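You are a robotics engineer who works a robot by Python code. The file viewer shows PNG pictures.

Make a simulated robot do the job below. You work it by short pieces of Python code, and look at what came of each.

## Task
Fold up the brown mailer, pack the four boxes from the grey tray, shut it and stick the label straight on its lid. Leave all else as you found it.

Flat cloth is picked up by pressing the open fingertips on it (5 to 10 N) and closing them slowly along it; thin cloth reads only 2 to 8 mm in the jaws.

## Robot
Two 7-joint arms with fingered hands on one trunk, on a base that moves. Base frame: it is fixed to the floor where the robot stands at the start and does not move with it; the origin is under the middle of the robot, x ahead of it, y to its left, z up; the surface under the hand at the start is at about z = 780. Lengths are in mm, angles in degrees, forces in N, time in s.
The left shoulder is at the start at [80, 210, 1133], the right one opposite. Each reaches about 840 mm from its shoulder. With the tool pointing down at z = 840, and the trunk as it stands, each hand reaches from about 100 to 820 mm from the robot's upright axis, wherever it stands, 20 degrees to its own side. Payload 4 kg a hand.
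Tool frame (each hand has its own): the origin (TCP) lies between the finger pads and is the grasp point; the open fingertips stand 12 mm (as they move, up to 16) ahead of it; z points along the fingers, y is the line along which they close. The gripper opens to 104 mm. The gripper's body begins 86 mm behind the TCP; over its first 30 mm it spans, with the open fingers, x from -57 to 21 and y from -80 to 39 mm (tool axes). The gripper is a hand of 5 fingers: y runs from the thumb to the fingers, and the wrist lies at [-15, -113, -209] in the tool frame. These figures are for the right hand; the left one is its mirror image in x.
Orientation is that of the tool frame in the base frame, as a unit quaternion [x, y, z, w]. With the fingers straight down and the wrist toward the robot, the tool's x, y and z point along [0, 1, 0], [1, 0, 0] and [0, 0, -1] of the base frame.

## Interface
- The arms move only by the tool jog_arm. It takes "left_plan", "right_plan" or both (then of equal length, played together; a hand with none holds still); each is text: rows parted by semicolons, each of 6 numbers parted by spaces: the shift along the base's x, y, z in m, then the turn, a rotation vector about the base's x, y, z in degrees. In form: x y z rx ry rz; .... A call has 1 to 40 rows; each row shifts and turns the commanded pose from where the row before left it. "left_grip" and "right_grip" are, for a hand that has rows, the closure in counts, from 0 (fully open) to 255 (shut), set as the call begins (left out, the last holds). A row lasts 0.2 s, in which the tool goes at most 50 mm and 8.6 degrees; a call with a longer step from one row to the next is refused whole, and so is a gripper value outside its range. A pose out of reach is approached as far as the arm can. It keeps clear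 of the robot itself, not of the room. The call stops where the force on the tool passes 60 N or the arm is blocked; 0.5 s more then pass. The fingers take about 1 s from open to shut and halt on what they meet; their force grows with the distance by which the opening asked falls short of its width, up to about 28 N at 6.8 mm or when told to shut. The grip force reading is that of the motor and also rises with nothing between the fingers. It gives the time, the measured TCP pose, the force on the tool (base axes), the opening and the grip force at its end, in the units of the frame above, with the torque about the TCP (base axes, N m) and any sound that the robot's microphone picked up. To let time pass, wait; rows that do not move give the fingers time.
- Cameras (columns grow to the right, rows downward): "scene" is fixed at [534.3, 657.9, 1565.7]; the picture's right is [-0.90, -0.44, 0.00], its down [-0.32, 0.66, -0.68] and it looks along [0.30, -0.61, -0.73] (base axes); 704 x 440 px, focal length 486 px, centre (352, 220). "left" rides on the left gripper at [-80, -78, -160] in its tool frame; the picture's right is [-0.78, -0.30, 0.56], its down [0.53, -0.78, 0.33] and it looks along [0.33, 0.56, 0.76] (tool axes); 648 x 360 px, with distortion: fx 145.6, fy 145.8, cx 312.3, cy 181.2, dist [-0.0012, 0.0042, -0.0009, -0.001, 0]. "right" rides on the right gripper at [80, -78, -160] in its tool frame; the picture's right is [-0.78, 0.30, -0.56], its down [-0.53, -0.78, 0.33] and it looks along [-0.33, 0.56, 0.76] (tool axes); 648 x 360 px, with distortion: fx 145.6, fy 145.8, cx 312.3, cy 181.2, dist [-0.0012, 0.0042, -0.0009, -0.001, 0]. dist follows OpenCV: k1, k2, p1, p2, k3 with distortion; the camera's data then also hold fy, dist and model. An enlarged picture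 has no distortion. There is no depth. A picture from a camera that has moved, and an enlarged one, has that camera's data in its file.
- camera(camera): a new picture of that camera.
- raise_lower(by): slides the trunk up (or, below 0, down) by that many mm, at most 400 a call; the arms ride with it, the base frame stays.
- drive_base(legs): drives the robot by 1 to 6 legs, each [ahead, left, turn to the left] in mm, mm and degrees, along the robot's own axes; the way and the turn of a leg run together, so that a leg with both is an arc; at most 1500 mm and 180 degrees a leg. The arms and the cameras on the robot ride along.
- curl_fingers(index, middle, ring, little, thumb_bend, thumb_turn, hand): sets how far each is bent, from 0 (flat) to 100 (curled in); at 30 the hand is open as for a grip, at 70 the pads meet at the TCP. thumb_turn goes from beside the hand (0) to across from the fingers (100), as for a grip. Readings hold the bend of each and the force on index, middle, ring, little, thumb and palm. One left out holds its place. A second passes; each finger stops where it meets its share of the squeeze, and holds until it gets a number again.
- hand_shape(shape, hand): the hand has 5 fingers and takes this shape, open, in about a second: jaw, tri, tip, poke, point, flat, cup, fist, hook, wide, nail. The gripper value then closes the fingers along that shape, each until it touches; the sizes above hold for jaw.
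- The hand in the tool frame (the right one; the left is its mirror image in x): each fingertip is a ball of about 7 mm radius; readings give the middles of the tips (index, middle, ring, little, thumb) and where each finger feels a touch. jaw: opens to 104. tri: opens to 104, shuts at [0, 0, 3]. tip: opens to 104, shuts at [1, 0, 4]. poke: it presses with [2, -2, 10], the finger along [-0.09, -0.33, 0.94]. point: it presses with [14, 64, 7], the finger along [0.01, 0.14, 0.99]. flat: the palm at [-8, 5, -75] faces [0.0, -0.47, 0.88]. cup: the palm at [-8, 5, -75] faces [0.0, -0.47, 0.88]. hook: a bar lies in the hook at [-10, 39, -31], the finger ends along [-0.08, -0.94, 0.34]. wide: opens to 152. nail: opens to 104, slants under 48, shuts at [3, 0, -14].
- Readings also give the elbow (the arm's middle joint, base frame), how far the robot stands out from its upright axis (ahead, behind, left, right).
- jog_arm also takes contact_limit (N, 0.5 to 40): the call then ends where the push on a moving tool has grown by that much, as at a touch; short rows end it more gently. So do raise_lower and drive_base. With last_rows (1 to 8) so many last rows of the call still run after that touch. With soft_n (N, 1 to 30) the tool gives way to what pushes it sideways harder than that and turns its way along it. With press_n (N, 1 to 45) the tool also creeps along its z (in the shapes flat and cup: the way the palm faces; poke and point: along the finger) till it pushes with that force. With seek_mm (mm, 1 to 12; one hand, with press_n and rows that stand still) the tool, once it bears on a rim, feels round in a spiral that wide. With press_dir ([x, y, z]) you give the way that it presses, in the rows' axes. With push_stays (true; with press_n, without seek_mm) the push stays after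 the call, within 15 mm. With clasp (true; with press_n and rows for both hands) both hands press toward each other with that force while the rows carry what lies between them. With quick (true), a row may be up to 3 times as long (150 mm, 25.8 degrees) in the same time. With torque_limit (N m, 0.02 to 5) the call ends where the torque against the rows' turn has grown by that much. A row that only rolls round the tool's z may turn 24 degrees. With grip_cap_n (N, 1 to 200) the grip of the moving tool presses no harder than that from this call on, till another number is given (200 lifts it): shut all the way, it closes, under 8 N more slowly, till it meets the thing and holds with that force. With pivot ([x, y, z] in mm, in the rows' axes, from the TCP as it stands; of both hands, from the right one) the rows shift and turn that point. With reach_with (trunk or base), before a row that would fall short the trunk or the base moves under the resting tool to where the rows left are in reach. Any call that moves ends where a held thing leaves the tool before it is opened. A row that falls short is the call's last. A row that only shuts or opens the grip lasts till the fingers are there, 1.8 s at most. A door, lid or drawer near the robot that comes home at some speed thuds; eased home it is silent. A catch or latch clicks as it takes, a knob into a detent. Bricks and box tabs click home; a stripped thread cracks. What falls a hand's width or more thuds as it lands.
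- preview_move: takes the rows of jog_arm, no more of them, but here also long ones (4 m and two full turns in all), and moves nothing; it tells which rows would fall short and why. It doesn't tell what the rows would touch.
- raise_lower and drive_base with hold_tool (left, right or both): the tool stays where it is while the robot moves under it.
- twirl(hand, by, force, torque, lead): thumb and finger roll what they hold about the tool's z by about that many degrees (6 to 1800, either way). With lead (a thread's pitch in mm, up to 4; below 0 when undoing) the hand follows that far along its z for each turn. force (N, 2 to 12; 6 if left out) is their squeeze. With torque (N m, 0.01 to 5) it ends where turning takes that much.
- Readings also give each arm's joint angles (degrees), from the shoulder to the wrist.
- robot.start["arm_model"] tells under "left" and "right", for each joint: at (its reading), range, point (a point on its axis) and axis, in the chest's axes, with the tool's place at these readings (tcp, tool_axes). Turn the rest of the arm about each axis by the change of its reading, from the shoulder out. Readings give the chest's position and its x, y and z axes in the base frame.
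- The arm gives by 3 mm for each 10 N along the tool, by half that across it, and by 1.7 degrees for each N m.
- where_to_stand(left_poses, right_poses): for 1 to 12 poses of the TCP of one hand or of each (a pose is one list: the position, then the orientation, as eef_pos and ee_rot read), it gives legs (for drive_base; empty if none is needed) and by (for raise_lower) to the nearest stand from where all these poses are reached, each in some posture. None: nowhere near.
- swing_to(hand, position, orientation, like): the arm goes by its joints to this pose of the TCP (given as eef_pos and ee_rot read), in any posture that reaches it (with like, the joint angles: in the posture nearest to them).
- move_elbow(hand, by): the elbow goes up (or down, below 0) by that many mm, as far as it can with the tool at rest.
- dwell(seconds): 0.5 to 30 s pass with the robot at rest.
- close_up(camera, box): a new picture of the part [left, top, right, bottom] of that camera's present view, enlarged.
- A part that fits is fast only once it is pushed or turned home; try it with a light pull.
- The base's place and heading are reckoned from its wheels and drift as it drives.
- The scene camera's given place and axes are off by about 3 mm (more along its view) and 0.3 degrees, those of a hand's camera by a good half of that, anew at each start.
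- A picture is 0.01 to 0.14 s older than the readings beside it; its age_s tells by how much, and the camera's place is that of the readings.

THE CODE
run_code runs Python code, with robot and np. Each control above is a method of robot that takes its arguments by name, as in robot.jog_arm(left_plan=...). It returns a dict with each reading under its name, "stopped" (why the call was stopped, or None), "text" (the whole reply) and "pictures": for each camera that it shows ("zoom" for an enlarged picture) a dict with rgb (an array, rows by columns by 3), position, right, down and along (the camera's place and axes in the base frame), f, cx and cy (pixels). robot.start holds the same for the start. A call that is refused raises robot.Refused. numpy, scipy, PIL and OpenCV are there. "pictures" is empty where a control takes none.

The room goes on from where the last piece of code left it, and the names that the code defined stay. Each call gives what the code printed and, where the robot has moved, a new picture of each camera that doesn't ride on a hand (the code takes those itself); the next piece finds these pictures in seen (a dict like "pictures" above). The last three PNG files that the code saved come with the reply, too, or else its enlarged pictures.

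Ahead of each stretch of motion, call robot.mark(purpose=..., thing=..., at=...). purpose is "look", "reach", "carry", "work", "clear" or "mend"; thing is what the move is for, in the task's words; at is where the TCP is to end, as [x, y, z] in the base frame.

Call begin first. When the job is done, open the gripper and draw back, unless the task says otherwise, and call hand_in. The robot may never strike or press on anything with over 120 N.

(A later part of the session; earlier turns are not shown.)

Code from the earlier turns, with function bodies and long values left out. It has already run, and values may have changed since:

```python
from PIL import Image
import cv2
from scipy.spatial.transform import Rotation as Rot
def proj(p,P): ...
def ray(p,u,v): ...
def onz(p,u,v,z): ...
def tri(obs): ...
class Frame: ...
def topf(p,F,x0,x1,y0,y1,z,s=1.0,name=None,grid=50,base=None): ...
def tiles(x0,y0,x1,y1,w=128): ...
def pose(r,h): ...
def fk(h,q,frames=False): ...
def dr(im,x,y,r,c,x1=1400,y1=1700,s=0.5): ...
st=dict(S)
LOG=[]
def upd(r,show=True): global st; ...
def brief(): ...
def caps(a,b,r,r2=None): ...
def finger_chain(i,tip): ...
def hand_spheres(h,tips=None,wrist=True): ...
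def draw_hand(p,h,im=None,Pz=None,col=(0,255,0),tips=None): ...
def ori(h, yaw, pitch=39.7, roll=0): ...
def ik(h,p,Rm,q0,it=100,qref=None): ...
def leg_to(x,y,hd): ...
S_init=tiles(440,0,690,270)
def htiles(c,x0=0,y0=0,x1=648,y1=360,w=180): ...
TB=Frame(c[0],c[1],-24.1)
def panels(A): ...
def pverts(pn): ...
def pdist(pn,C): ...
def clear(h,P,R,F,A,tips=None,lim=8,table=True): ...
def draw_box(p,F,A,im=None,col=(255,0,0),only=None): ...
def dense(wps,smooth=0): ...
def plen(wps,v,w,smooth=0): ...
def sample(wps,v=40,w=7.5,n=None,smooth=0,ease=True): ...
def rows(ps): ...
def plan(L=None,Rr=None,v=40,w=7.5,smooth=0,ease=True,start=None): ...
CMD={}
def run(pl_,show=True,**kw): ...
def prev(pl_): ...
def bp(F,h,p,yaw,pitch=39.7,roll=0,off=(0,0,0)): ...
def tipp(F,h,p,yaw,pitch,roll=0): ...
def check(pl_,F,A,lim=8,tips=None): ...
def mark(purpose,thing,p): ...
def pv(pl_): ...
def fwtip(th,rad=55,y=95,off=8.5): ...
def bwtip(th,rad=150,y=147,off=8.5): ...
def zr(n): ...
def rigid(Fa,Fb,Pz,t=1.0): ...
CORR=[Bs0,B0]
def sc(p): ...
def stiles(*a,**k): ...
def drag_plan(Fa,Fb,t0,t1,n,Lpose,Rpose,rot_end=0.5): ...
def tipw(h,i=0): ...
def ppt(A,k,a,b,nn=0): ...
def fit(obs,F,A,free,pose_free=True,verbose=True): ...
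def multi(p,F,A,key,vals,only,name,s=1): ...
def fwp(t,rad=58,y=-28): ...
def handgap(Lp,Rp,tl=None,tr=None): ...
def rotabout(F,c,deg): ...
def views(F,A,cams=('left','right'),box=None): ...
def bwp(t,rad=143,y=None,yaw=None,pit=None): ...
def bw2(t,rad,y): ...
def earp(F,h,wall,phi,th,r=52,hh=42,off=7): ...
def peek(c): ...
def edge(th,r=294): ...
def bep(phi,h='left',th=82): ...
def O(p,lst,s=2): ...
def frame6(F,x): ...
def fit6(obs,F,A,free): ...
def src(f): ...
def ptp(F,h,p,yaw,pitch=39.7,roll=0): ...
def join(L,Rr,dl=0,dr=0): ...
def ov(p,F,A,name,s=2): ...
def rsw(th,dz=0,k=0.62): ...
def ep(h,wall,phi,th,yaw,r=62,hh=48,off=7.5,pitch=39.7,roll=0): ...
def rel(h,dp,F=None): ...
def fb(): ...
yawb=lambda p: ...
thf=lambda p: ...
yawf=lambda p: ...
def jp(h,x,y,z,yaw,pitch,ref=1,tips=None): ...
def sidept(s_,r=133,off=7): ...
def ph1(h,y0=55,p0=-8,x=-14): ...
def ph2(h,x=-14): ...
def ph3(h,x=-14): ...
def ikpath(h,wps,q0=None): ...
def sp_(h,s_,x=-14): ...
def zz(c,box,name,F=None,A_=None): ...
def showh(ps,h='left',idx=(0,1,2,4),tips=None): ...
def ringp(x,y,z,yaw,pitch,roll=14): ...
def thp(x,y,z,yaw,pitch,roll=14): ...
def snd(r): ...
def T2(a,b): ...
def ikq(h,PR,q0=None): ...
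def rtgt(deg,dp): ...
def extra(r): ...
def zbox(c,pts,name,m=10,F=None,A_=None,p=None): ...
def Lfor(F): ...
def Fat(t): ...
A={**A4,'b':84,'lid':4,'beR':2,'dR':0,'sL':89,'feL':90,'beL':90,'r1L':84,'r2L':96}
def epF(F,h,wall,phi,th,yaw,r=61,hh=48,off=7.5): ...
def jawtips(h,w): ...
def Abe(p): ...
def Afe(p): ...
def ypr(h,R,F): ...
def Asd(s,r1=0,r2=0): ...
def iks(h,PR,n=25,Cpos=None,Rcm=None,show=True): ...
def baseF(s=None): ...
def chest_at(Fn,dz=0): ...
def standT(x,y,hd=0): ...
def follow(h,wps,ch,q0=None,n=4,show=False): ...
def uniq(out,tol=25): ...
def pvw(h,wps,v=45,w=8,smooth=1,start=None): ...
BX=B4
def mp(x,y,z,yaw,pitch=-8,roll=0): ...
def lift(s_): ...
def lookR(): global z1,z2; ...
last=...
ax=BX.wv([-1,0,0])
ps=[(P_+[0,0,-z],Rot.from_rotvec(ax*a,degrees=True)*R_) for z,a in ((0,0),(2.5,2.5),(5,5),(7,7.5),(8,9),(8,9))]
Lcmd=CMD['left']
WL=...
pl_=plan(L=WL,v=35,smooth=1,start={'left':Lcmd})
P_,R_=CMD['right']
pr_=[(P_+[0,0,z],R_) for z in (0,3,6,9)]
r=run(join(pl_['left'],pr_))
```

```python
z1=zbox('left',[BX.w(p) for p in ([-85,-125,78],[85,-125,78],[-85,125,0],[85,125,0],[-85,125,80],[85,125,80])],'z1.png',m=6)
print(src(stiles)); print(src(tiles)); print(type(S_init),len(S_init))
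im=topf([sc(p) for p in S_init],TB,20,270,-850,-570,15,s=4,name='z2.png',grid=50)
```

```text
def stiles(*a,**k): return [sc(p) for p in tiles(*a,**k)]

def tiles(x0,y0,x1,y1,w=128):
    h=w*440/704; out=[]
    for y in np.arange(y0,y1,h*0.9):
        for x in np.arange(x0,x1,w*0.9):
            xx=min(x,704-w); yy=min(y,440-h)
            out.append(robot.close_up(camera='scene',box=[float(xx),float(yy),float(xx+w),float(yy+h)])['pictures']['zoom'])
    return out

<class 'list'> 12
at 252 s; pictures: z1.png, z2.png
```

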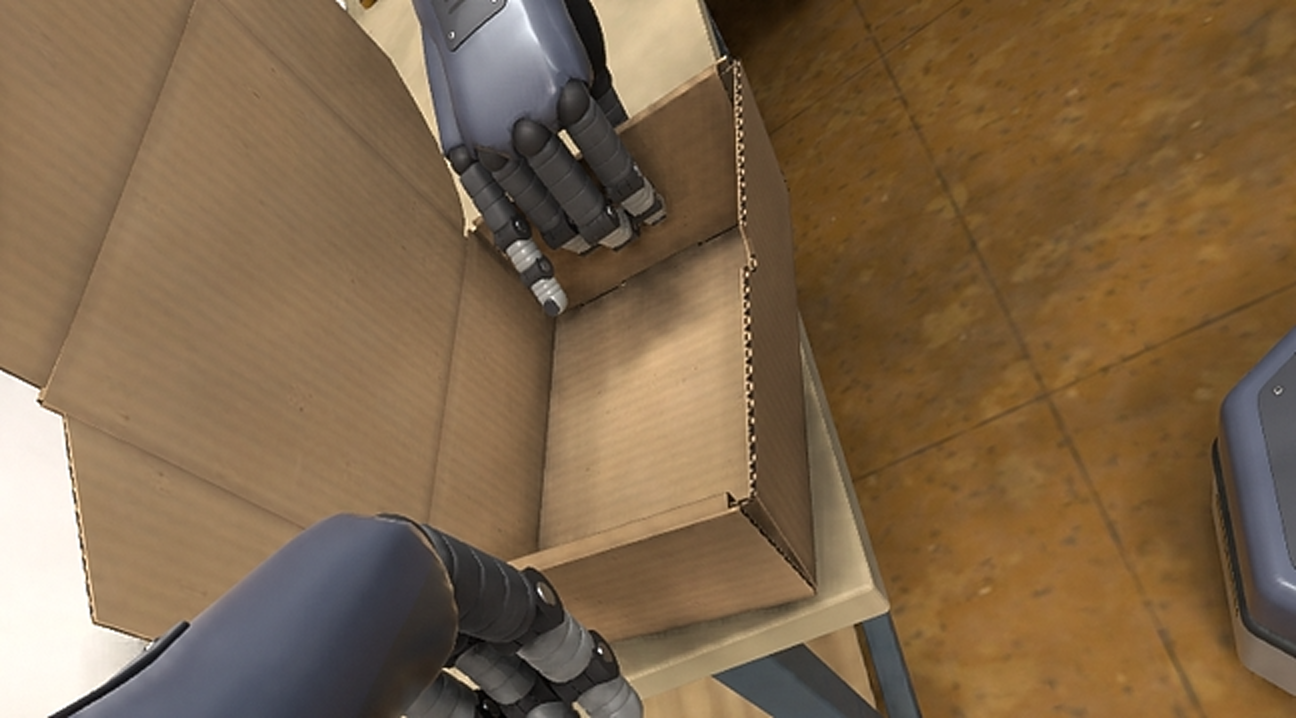

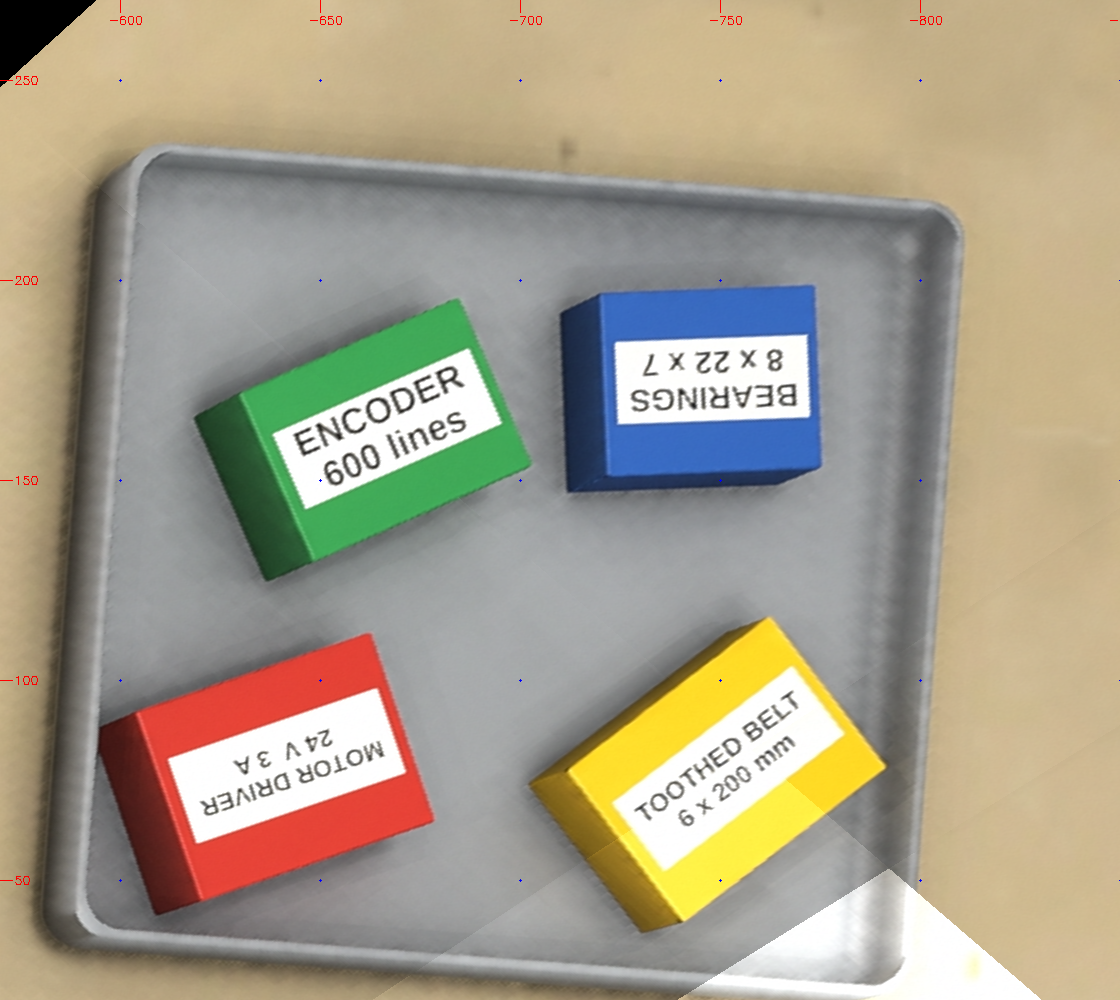

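```python
o=O(z1,[(738,62,'f',75.3,-115.5),(752,500,'f',75.3,115.5),(815,592,'sL',0,-78),(741,508,'sL',75.3,-78),(726,58,'sR',75.3,-78),(465,234,'b',75.3,-115.5),(40,401,'lid',150,107.5),(92,623,'dL',65.5,120)])
B5,A5=fit(o,BX,A,['f','b','lid','dL'])
print(TB.l(B5.o).round(1),round(B5.deg-TB.deg,1))
tgt=standT(150,-385,0); tgt=Frame(tgt.o[0],tgt.o[1],tgt.deg,B5.o[2])
F0=baseF(); c=B5.l(F0.o); pn=tgt.w(c); Fn=Frame(pn[0],pn[1],F0.deg+tgt.deg-B5.deg,0)
print('stand T',TB.l(Fn.o).round(),round(Fn.deg-TB.deg,1),leg_to(*Fn.o[:2],Fn.deg))
```

```text
shift [ 8.2 -4.4 -3.5] {'f': np.float64(85.6), 'b': np.float64(84.4), 'lid': np.float64(4.0), 'dL': np.float64(4.9)} res mm [-1.3 -1.9 -0.  -1.1  1.3  1.5 -0.4  1.5 -0.2  0.1 -0.5 -0.5 -0.2 -0.3
 -0.1 -0.2]
[  78.8 -133.     1.5] -9.3
stand T [-398. -531. -780.] -5.0 [144.0, -323.1, 9.27]
at 252 s; pictures: none, as the robot has not moved
```

```python
BX=B5; A.update(f=85.5,b=85.,lid=3.,dL=5.)
P_,R_=CMD['right']
Rend=Fn.w(F0.l(pose(st,'right')[0]))
mark('carry','brown mailer',Rend)
r=run({'right':[(P_,R_),(P_+[0,0,4],R_)]},False); extra(r); fb()
Fb=baseF()
r=upd(robot.drive_base(legs=[leg_to(*Fn.o[:2],Fn.deg)])); extra(r)
Fa=baseF(); o_=Fa.w(Fb.l(BX.o)); BX=Frame(o_[0],o_[1],BX.deg+Fa.deg-Fb.deg,B5.o[2]); fb(); print(st['robot x, y, heading'],TB.l(BX.o).round(),BX.deg-TB.deg)
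V=views(BX,A)
```

```text
left F [ 0.1  0.8 -0.4] T [ 0.03  0.02 -0.01] tip [-62.3 200.5 119.8] tcp [-66.8 225.9 123.7]
right F [ 0.2 -1.6  5. ] T [-0.02 -0.04 -0.01] tip [ -20.  -105.9   38.4] tcp [ -13.2 -110.4   40.6]
t 255.3 stopped: None
  left [696.8, 357.2, 905.7] F [-0.4, 0.1, 0.0] T [-0.03, 0.01, -0.02] w 36.9 ff [0.0, 0.0, 0.1, 0.0, 0.1, 0.0] q [75.7, 65.9, -61.1, 76.2, 93.0, -95.5, -65.3]
  right [606.9, 28.8, 822.5] F [-0.6, 0.9, 4.1] T [-0.07, 0.06, 0.01] w 5.4 ff [8.6, 5.7, 1.8, 0.0, 16.1, 0.0] q [5.1, 72.5, -79.8, 51.6, 100.5, -66.3, -60.2]
  !! right_touch: [[5.8, 0.9, 3.3], [-9.2, -0.8, 0.5], [-26.0, -3.5, -3.6], -, [1.0, -9.0, 4.1]]
left F [-0.4 -0.1  0. ] T [-0.03 -0.   -0.02] tip [-57.8 199.2 120.4] tcp [-62.1 224.6 124.2]
right F [-0.9  0.6  4.1] T [-0.09  0.03  0.01] tip [ -18.1 -106.4   37.5] tcp [ -13.2 -112.3   41. ]
[102.9, 212.0, -28.6] [ 150. -379.    2.] 0.5319456477666478
at 255 s; pictures: scene, left.png, right.png
```

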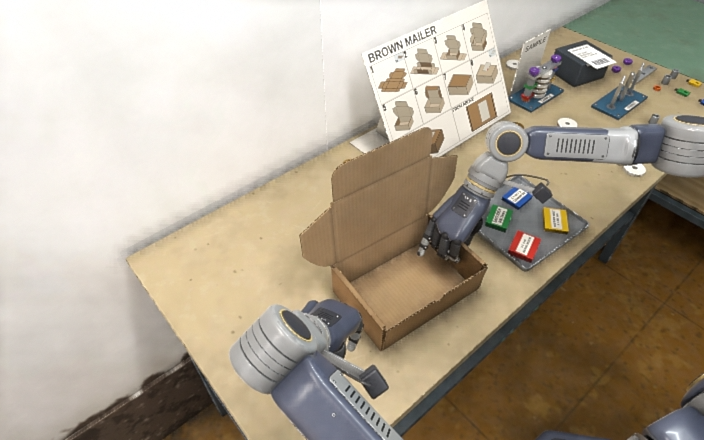

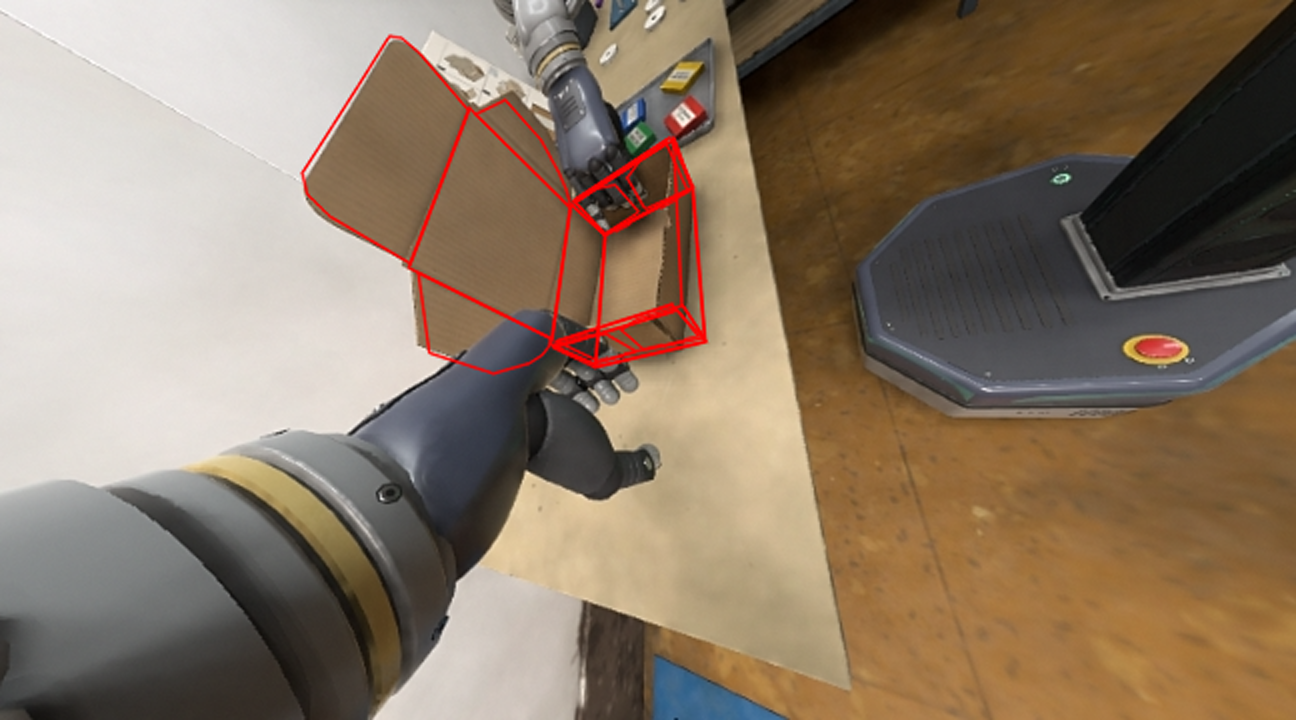

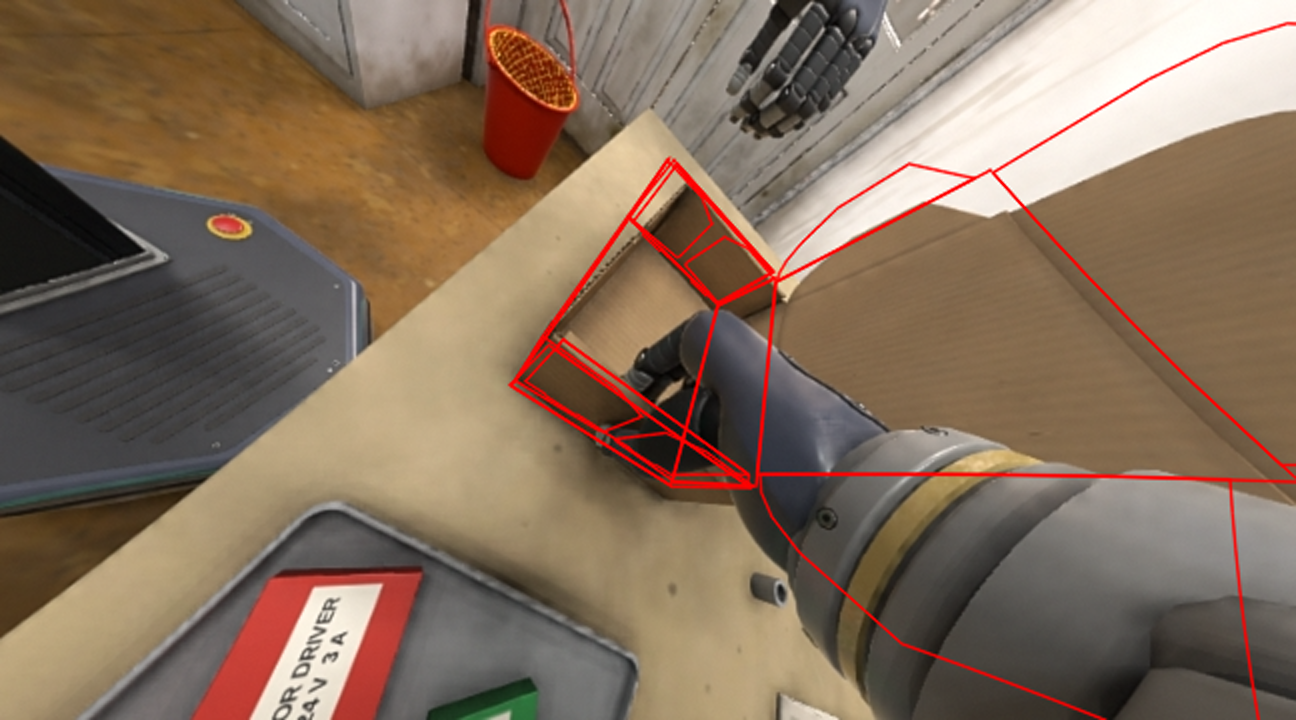

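```python
mark('clear','brown mailer',pose(st,'right')[0])
r=upd(robot.hand_shape(shape='jaw',hand='right')); extra(r); print(st['right_bend'])
z1=zbox('left',[BX.w(p) for p in ([-85,-125,78],[85,-125,78],[-85,125,0],[85,125,0],[-85,125,80],[85,125,80])],'z1.png',m=6)
z2=zz('scene',[300,200,520,360],'z2.png')
z3=zbox('left',[BX.w(p) for p in ([-75,-115,78],[75,-115,78],[-75,-100,0],[75,-100,0])],'z3.png',m=2)
```

```text
t 256.2 stopped: None
  left [697.0, 357.6, 905.6] F [0.0, 0.5, 0.0] T [-0.06, 0.0, 0.02] w 36.9 ff [0.0, 0.0, 0.1, 0.0, 0.0, 0.1] q [75.8, 65.9, -61.1, 76.3, 93.0, -95.5, -65.3]
  right [607.4, 29.1, 822.4] F [0.3, 0.1, -0.1] T [-0.01, 0.04, -0.01] w 100.6 ff [0.0, 0.1, 0.0, 0.1, 0.0, 0.1] q [5.0, 72.5, -79.7, 51.5, 100.4, -66.4, -60.2]
[32.0, 32.0, 35.0, 30.0, 30.0, 98.0]
at 256 s; pictures: scene, z1.png, z2.png, z3.png
```

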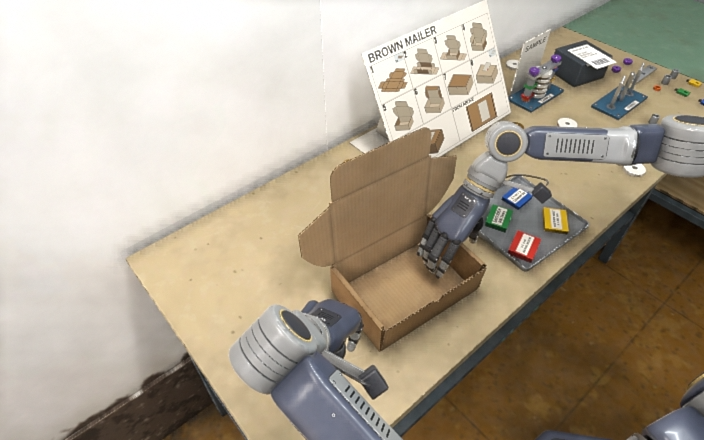

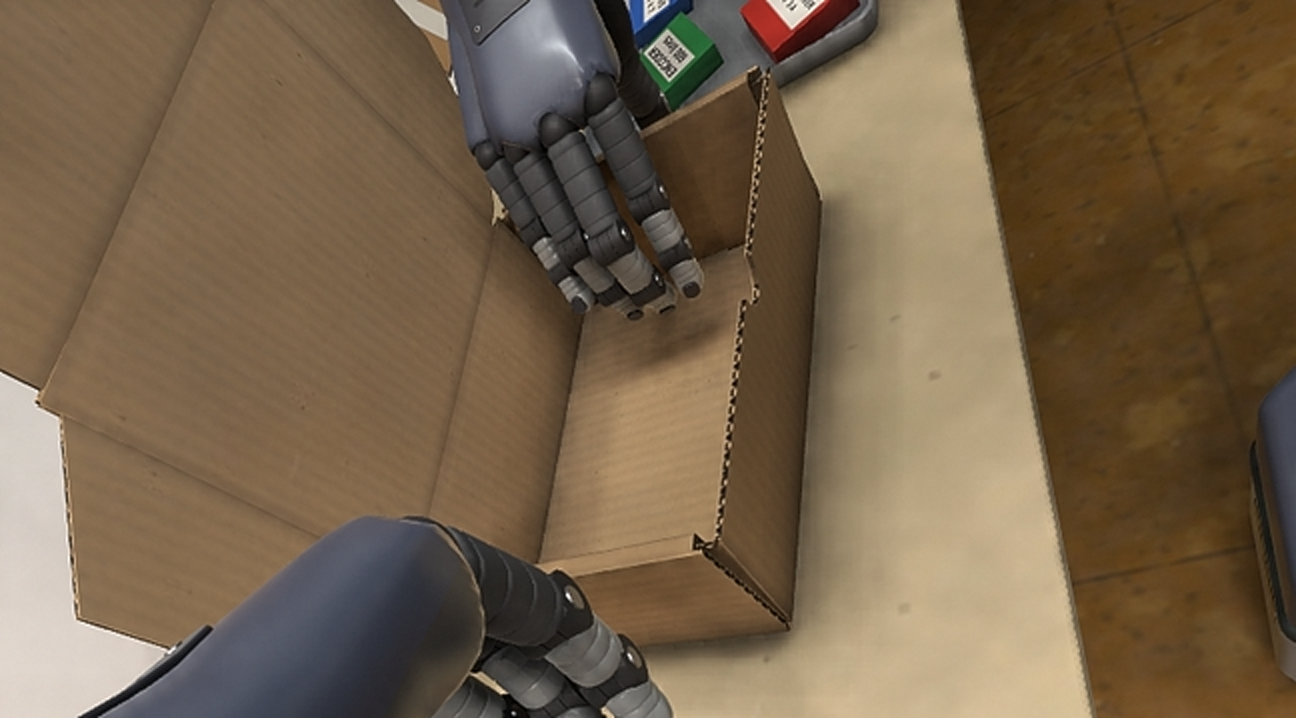

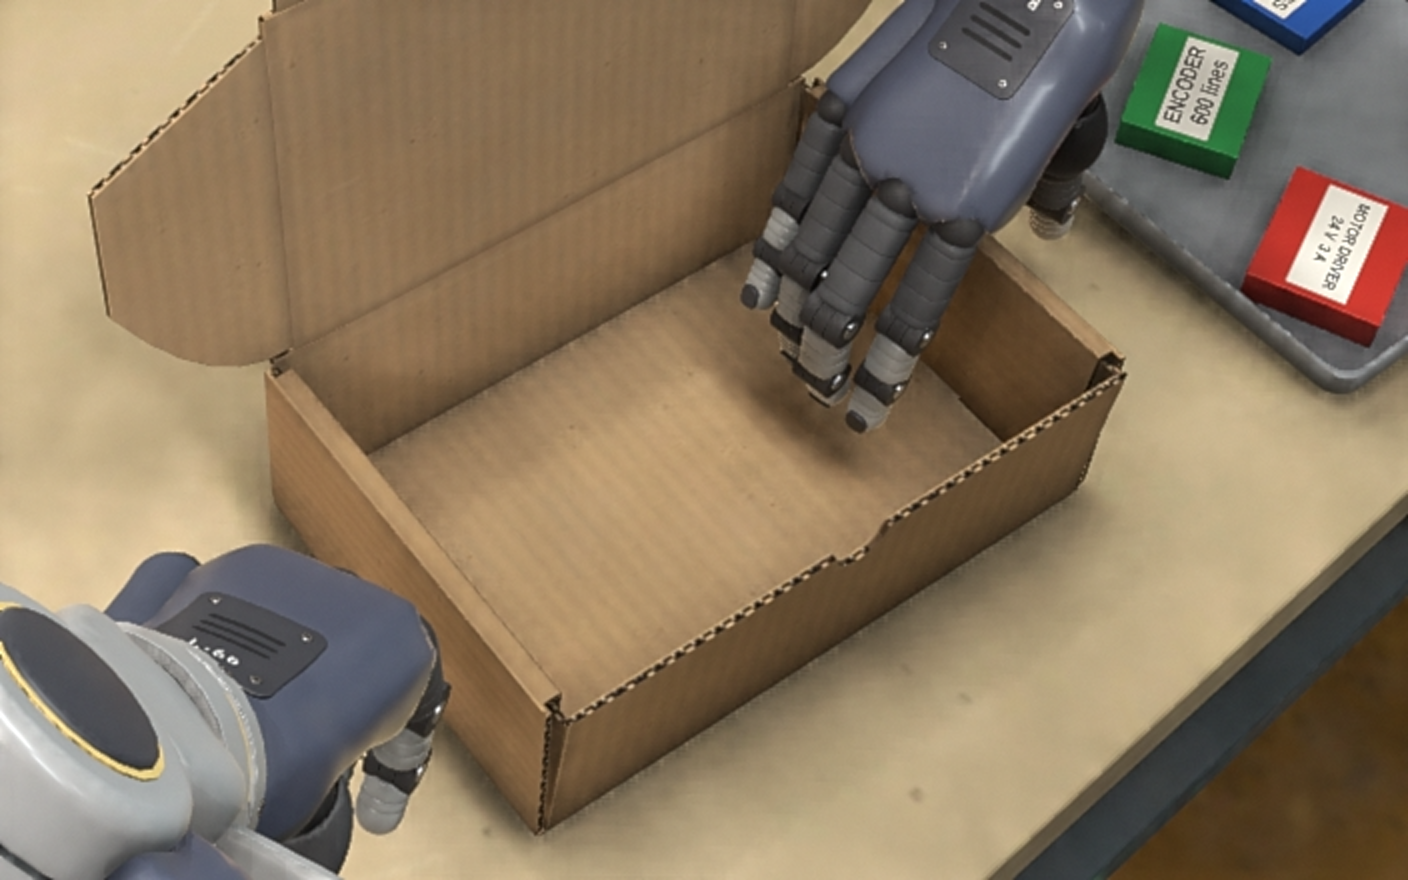

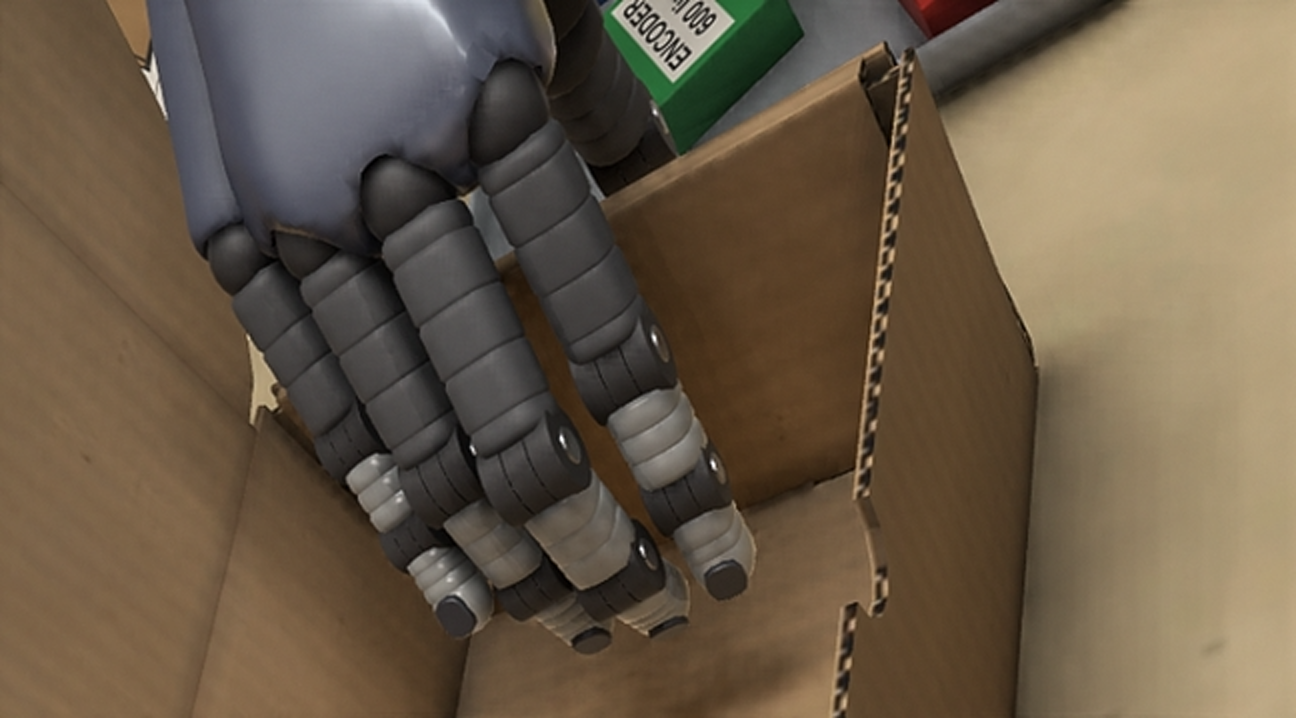

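```python
o=O(z1,[(767,70,'f',75.3,-115.5),(717,541,'f',75.3,115.5),(790,630,'sL',0,-78),(704,552,'sL',75.3,-78),(756,67,'sR',75.3,-78),(494,222,'b',75.3,-115.5),(38,403,'lid',150,107.5),(77,619,'dL',65.5,120),(821,200,'sR',0,-78)])
B6,A6=fit(o,BX,A,['f','b','lid','dL'])
os_=O(z2,[(1126,375,'f',75.3,-115.5),(563,722,'f',75.3,115.5),(538,833,'sL',0,-78),(543,713,'sL',75.3,-78),(1124,356,'sR',75.3,-78),(1080,489,'sR',0,-78),(804,77,'b',75.3,-115.5),(272,357,'b',75.3,115.5),(265,374,'sL',75.3,78),(272,500,'sL',0,78),(88,194,'dL',65.5,120),(108,313,'dL',65.5,65)])
Fg=CORR[0].w(CORR[1].l(B6.o)); Bg=Frame(Fg[0],Fg[1],B6.deg+CORR[0].deg-CORR[1].deg,B6.o[2])
B6s,A6s=fit(os_,Bg,A6,['f','b','lid','dL'])
print(TB.l(B6.o).round(1),round(B6.deg-TB.deg,1))
zr_=zz('right',[0,220,400,360],'z1.png'); zl=zbox('left',[TB.w(p) for p in ([40,-590,10],[230,-600,10],[220,-810,10],[30,-800,10])],'z2.png',m=2); zs=zz('scene',[470,170,590,275],'z3.png')
```

```text
shift [13.9 -2.4 -6.4] {'f': np.float64(85.3), 'b': np.float64(84.8), 'lid': np.float64(3.7), 'dL': np.float64(5.5)} res mm [-0.4 -0.6  0.2 -0.1  1.  -0.  -0.2  1.1  0.1  0.5 -0.6 -0.7 -0.5 -0.7
 -0.1 -0.3 -0.1  0.3]
shift [ 1.4  1.6 -0.7] {'f': np.float64(85.2), 'b': np.float64(86.8), 'lid': np.float64(1.6), 'dL': np.float64(2.1)} res mm [-0.1 -0.5  1.  -0.2 -0.5  0.8  0.1  1.  -0.4  0.7 -0.2 -0.1  0.1 -0.3
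 -0.3  0.5 -0.5 -1.2  0.6 -0.4  0.6 -0.5 -0.3  0.2]
[ 164.  -381.7    1.5] -5.9
at 256 s; pictures: z1.png, z2.png, z3.png
```

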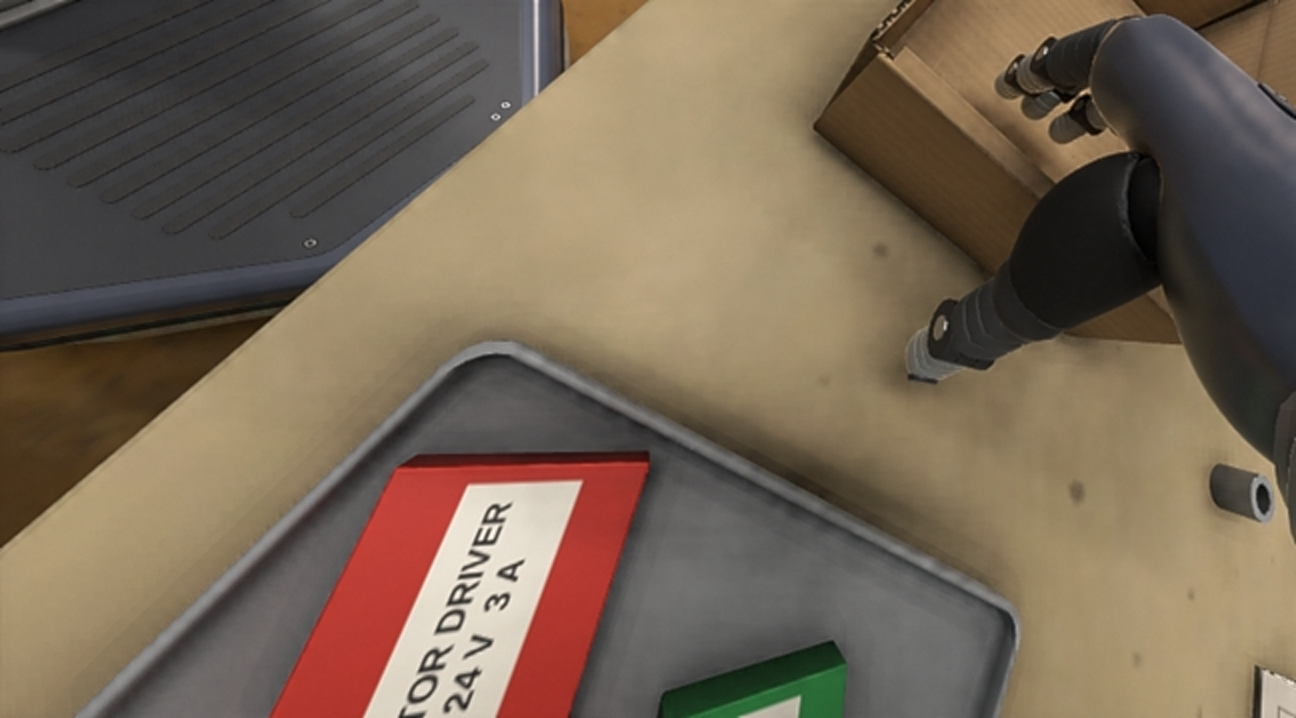

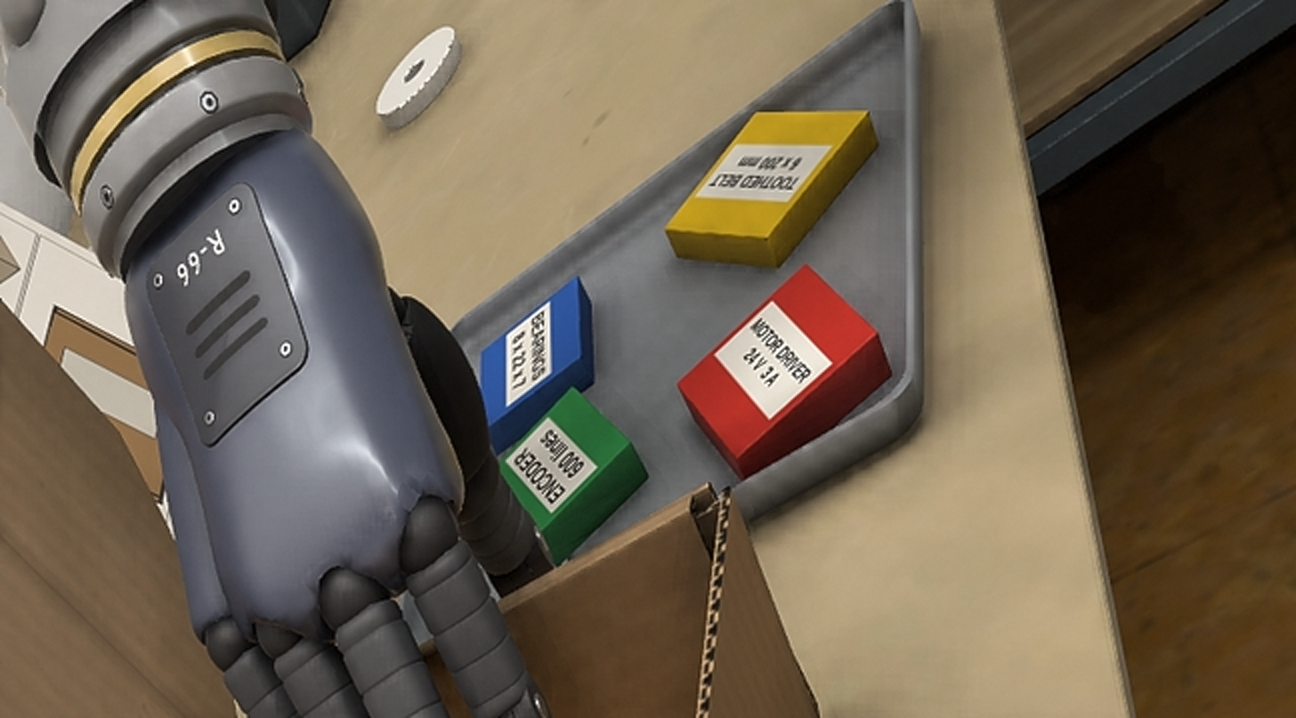

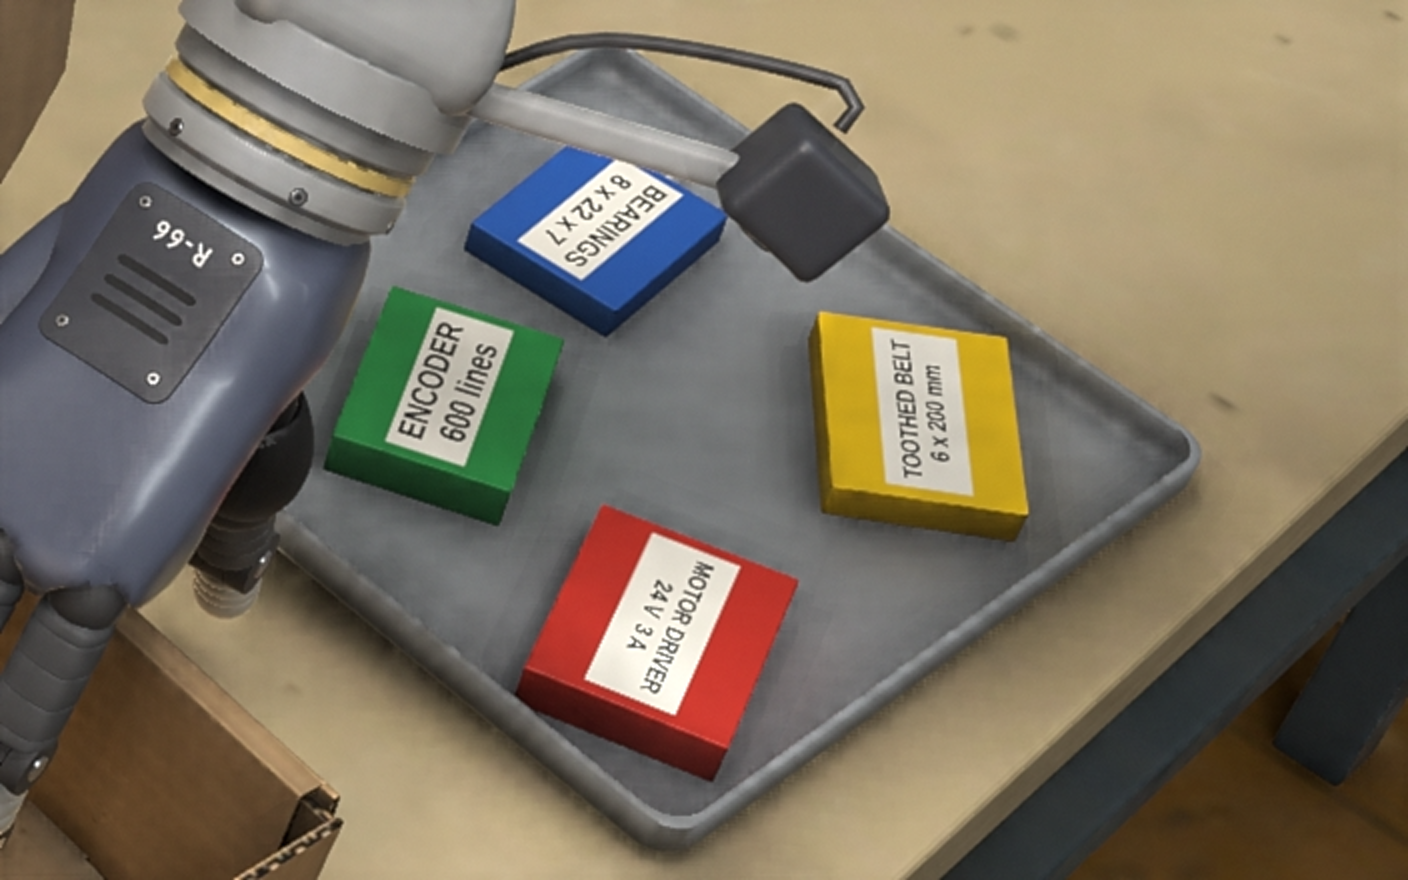

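```python
BX=B6; A.update(f=85.3,b=85.5,lid=3.,dL=4.)
CORR_old=CORR; CORR=(B6s,B6)
zs_=sc(zs)
tops={'red':[(604,506),(797,579),(727,747),(524,666)],'green':[(394,287),(564,337),(508,493),(333,436)],'yellow':[(820,312),(1007,337),(1028,516),(829,487)],'blue':[(None),(727,213),(616,308),(470,225)]}
bots={'red':[(713,779),(517,696)],'green':[(498,524),(324,467)],'yellow':[(1016,540),(821,513)],'blue':[(607,336),(465,251)]}
BOXES={}
for k in tops:
    hs=[]
    for t,b in zip(tops[k][2:],bots[k]):
        Pb=onz(zs_,b[0]/2,b[1]/2,783.)
        zz_=min(np.arange(785,810,.1),key=lambda z:np.linalg.norm(onz(zs_,t[0]/2,t[1]/2,z)[:2]-Pb[:2])); hs.append(zz_-783)
    zt=783+np.mean(hs); C4=[onz(zs_,t[0]/2,t[1]/2,zt) if t else None for t in tops[k]]
    if C4[0] is None: C4[0]=C4[1]+C4[3]-C4[2]
    C4=np.array(C4); BOXES[k]=C4
    print(k,np.round(hs,1),TB.l(C4.mean(0)).round(1),[round(np.linalg.norm(C4[i]-C4[i-1]),1) for i in range(4)])
def drawb(p,name):
    im=cv2.resize(p['rgb'],None,fx=2,fy=2,interpolation=cv2.INTER_CUBIC)
    for k,C4 in BOXES.items():
        if ((C4-p['position'])@p['along']).min()>10: cv2.polylines(im,[np.int32(np.round(proj(p,C4)*2))],True,(255,0,255),1,cv2.LINE_AA)
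    Image.fromarray(im).save(name)
drawb(zr_,'z1.png'); drawb(zl,'z2.png')
```

```text
red [12.5 11.1] [  80.3 -644.    14.8] [np.float64(61.1), np.float64(48.9), np.float64(61.4), np.float64(50.0)]
green [11.8 11.8] [ 164.7 -667.9   14.8] [np.float64(59.9), np.float64(45.0), np.float64(61.1), np.float64(45.2)]
yellow [9.3 9.6] [  81.7 -756.6   12.5] [np.float64(64.0), np.float64(47.8), np.float64(64.5), np.float64(48.8)]
blue [10.6  9.6] [ 179.  -750.4   13.1] [np.float64(52.8), np.float64(45.0), np.float64(52.8), np.float64(45.0)]
at 256 s; pictures: z1.png, z2.png
```

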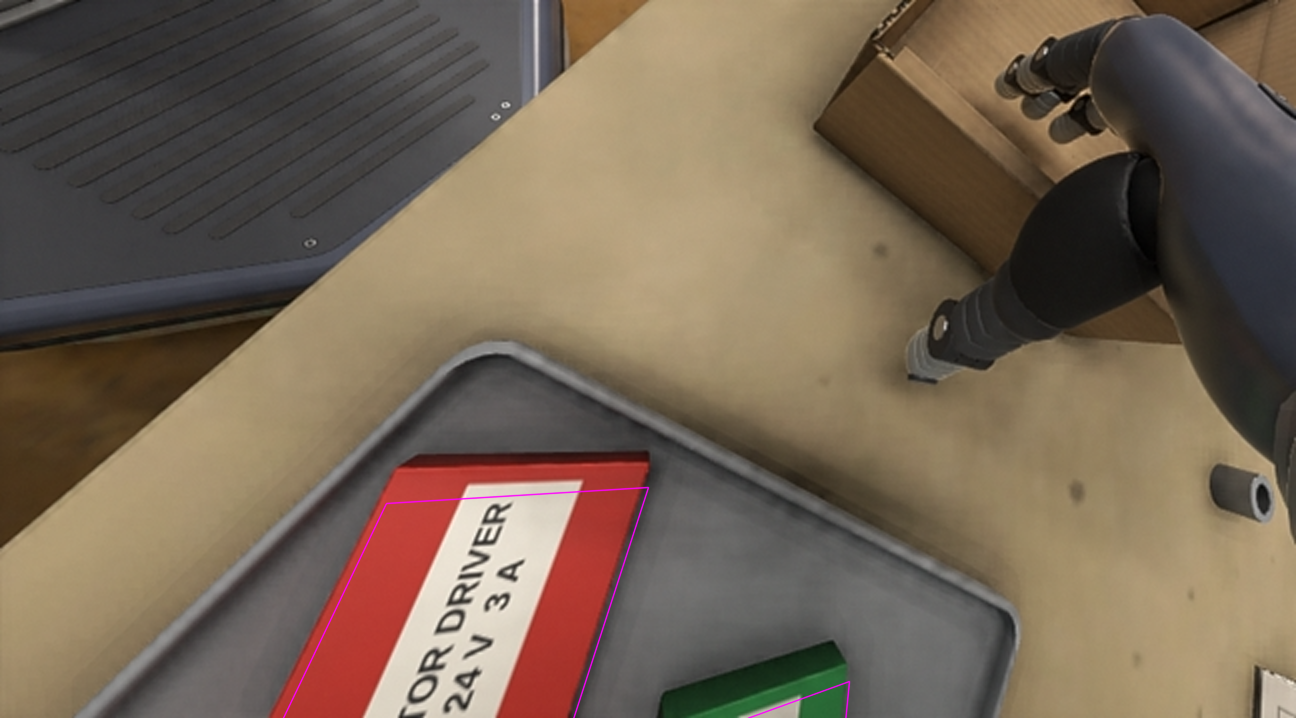

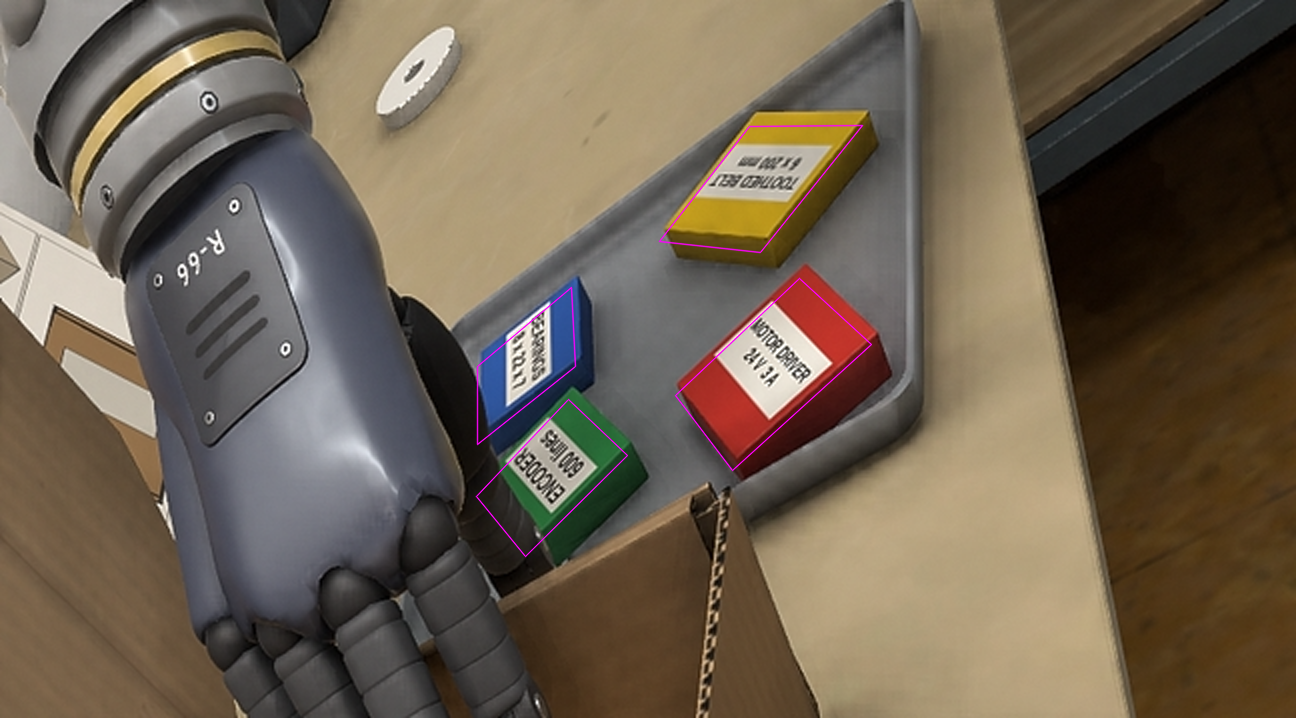

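```python
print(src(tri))
def tri3(obs):
    M=np.zeros((3,3));b=np.zeros(3);L=[]
    for p,u,v in obs:
        d=onz(p,u/2,v/2,0)-p['position']; d/=np.linalg.norm(d); Pm=np.eye(3)-np.outer(d,d); M+=Pm;b+=Pm@p['position'];L.append((Pm,p['position']))
    X=np.linalg.solve(M,b); return X,[round(float(np.linalg.norm(Pm@(X-c))),1) for Pm,c in L]
for nm,obs in (('red fl',[(zs_,727,747),(zl,877,333),(zr_,398,467)]),('red bl',[(zs_,524,666),(zl,736,456),(zr_,647,463)]),('red fl bot',[(zs_,713,779),(zl,891,373),(zr_,415,455)]),('red bl bot',[(zs_,517,696),(zr_,649,452)]),('green bl',[(zs_,333,436),(zr_,845,663)]),('green bl bot',[(zs_,324,467),(zr_,834,641)]),('green fl bot',[(zs_,498,524),(zl,648,476),(zr_,664,692)])):
    X,e=tri3(obs); print(nm,TB.l(X).round(1),e, 'hand only',TB.l(tri3(obs[1:])[0]).round(1) if len(obs)>2 else '')
```

```text
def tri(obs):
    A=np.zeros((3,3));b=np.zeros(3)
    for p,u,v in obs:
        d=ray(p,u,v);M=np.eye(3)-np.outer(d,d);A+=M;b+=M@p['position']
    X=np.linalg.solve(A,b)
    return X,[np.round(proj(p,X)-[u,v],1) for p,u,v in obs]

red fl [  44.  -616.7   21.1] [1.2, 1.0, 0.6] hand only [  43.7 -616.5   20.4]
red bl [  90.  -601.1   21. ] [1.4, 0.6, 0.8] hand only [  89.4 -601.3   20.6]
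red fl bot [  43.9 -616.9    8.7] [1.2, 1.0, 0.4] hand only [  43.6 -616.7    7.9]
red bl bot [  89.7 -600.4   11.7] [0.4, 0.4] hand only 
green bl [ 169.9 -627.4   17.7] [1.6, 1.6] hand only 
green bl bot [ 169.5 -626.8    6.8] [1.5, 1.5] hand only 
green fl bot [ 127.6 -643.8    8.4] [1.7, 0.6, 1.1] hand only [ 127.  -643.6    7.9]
at 256 s; pictures: none, as the robot has not moved
```

```python
ZF=787.8; HT={'red':12.,'green':11.8,'yellow':9.5,'blue':10.}
def boxpose(C4):
    c=C4.mean(0); s=(C4[0]-C4[1])+(C4[3]-C4[2]); l=(C4[2]-C4[1])+(C4[3]-C4[0])
    a1=np.degrees(np.arctan2(s[1],s[0])); a2=np.degrees(np.arctan2(l[1],l[0]))-90
    return c,(a1*.45+a2*.55),np.linalg.norm(s)/2,np.linalg.norm(l)/2
for k in tops:
    C4=[onz(zs_,t[0]/2,t[1]/2,ZF+HT[k]) if t else None for t in tops[k]]
    if C4[0] is None: C4[0]=C4[1]+C4[3]-C4[2]
    BOXES[k]=np.array(C4); c,a,w,l=boxpose(BOXES[k]); print(k,TB.l(c).round(1),round(a-TB.deg,1),round(w,1),round(l,1),TB.l(BOXES[k])[2:].round(1).tolist())
h='right'
def gpose(c,yaw,z,ox=-7): 
    R=ori(h,yaw); p=np.array([c[0],c[1],z])-R.apply([ox,0,0]); return p,R
SLOT={'red':(-35,40,86),'green':(28,42,80),'yellow':(-33,-34,86),'blue':(28,-32,80)}
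for k,(x,y,yaw) in SLOT.items():
    w_=gpose(BX.w([x,y,0]),BX.deg+yaw,BX.o[2]+2+12.5,-9); T_=jawtips(h,boxpose(BOXES[k])[2]+12)
    print(k,{a:b for a,b in clear(h,*w_,BX,A,T_,lim=14,table=False).items() if not a.startswith('base')},ikq(h,w_)[0])
    w2=(w_[0]+[0,0,85],w_[1]); print('   up',clear(h,*w2,BX,A,T_,lim=14,table=False),handgap(pose(st,'left'),w2,None,T_))
```

```text
red [  78.6 -639.6   19.8] 19.6 49.1 60.9 [[45.1, -619.3, 19.8], [91.9, -602.4, 19.8]]
green [ 162.5 -663.4   19.6] 24.5 44.9 60.2 [[129.8, -645.2, 19.6], [170.8, -626.8, 19.6]]
yellow [  80.  -751.5   17.3] 37.9 48.0 63.8 [[41.6, -741.2, 17.3], [79.7, -711.2, 17.3]]
blue [ 176.8 -745.6   17.8] 4.2 44.7 52.5 [[153.2, -721.6, 17.8], [197.6, -717.2, 17.8]]
red {'feL:m2': 10.3, 'feL:m1': 9.8, 'inL:m2': 7.7, 'inL:r2': 12.1, 'inL:m1': 7.2, 'inL:r1': 11.6} [ 58.  61. -77.  70.  94. -80. -75.]
   up {} (77, np.str_('m1'), np.str_('m1'))
green {'b:l1': 2.4, 'b:l2': 2.5, 'b:l3': 3.0, 'beL:m2': 10.3, 'beL:m1': 9.8, 'lid:l1': 3.9, 'lid:l2': 8.3, 'lid:palm': 3.4, 'inL:m2': 7.6, 'inL:r2': 13.9, 'inL:m1': 7.1, 'inL:r1': 13.4} [ 47.  63. -68.  54.  91. -79. -75.]
   up {'lid:l1': 5.3, 'lid:l2': 5.8, 'lid:palm': 5.6, 'lid:l3': 7.0, 'tuck:wrist': 9.9} (109, np.str_('r1'), np.str_('i1'))
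yellow {} [ 62.  64. -76.  61.  98. -85. -85.]
   up {} (147, np.str_('m1'), np.str_('m1'))
blue {'b:l1': 2.4, 'b:l2': 2.5, 'b:l3': 3.0, 'lid:l1': 3.9, 'lid:l2': 8.3, 'lid:palm': 3.4} [ 50.  65. -67.  45.  94. -84. -86.]
   up {'lid:l1': 5.3, 'lid:l2': 5.8, 'lid:palm': 5.6, 'lid:l3': 7.0} (170, np.str_('m1'), np.str_('i1'))
at 256 s; pictures: none, as the robot has not moved
```

```python
SLOT={'red':(-37,38,86,-7),'green':(26,40,80,-12),'yellow':(-35,-36,86,-7),'blue':(25,-34,80,-10)}
def gval(w): return int(round((104-w)/0.41))
c,a,w_,l_=boxpose(BOXES['red']); G=gpose(c,a,ZF+12.0,-7); Hv=(G[0]+[0,0,38],G[1])
P0,R0=pose(st,h)
W=[(P0+BX.wv([0,-2,50]),R0),(BX.w([-22,-150,108]),ori(h,BX.deg+80)),(G[0]+TB.wv([8,20,85]),ori(h,a+14)),Hv]
p=plan(Rr=W,v=38,w=7.8,smooth=1); check(p,BX,A,lim=8,tips=jawtips(h,70)); print(len(p[h]),pv(p))
```

```text
13 every row is in reach
at 256 s; pictures: scene
```

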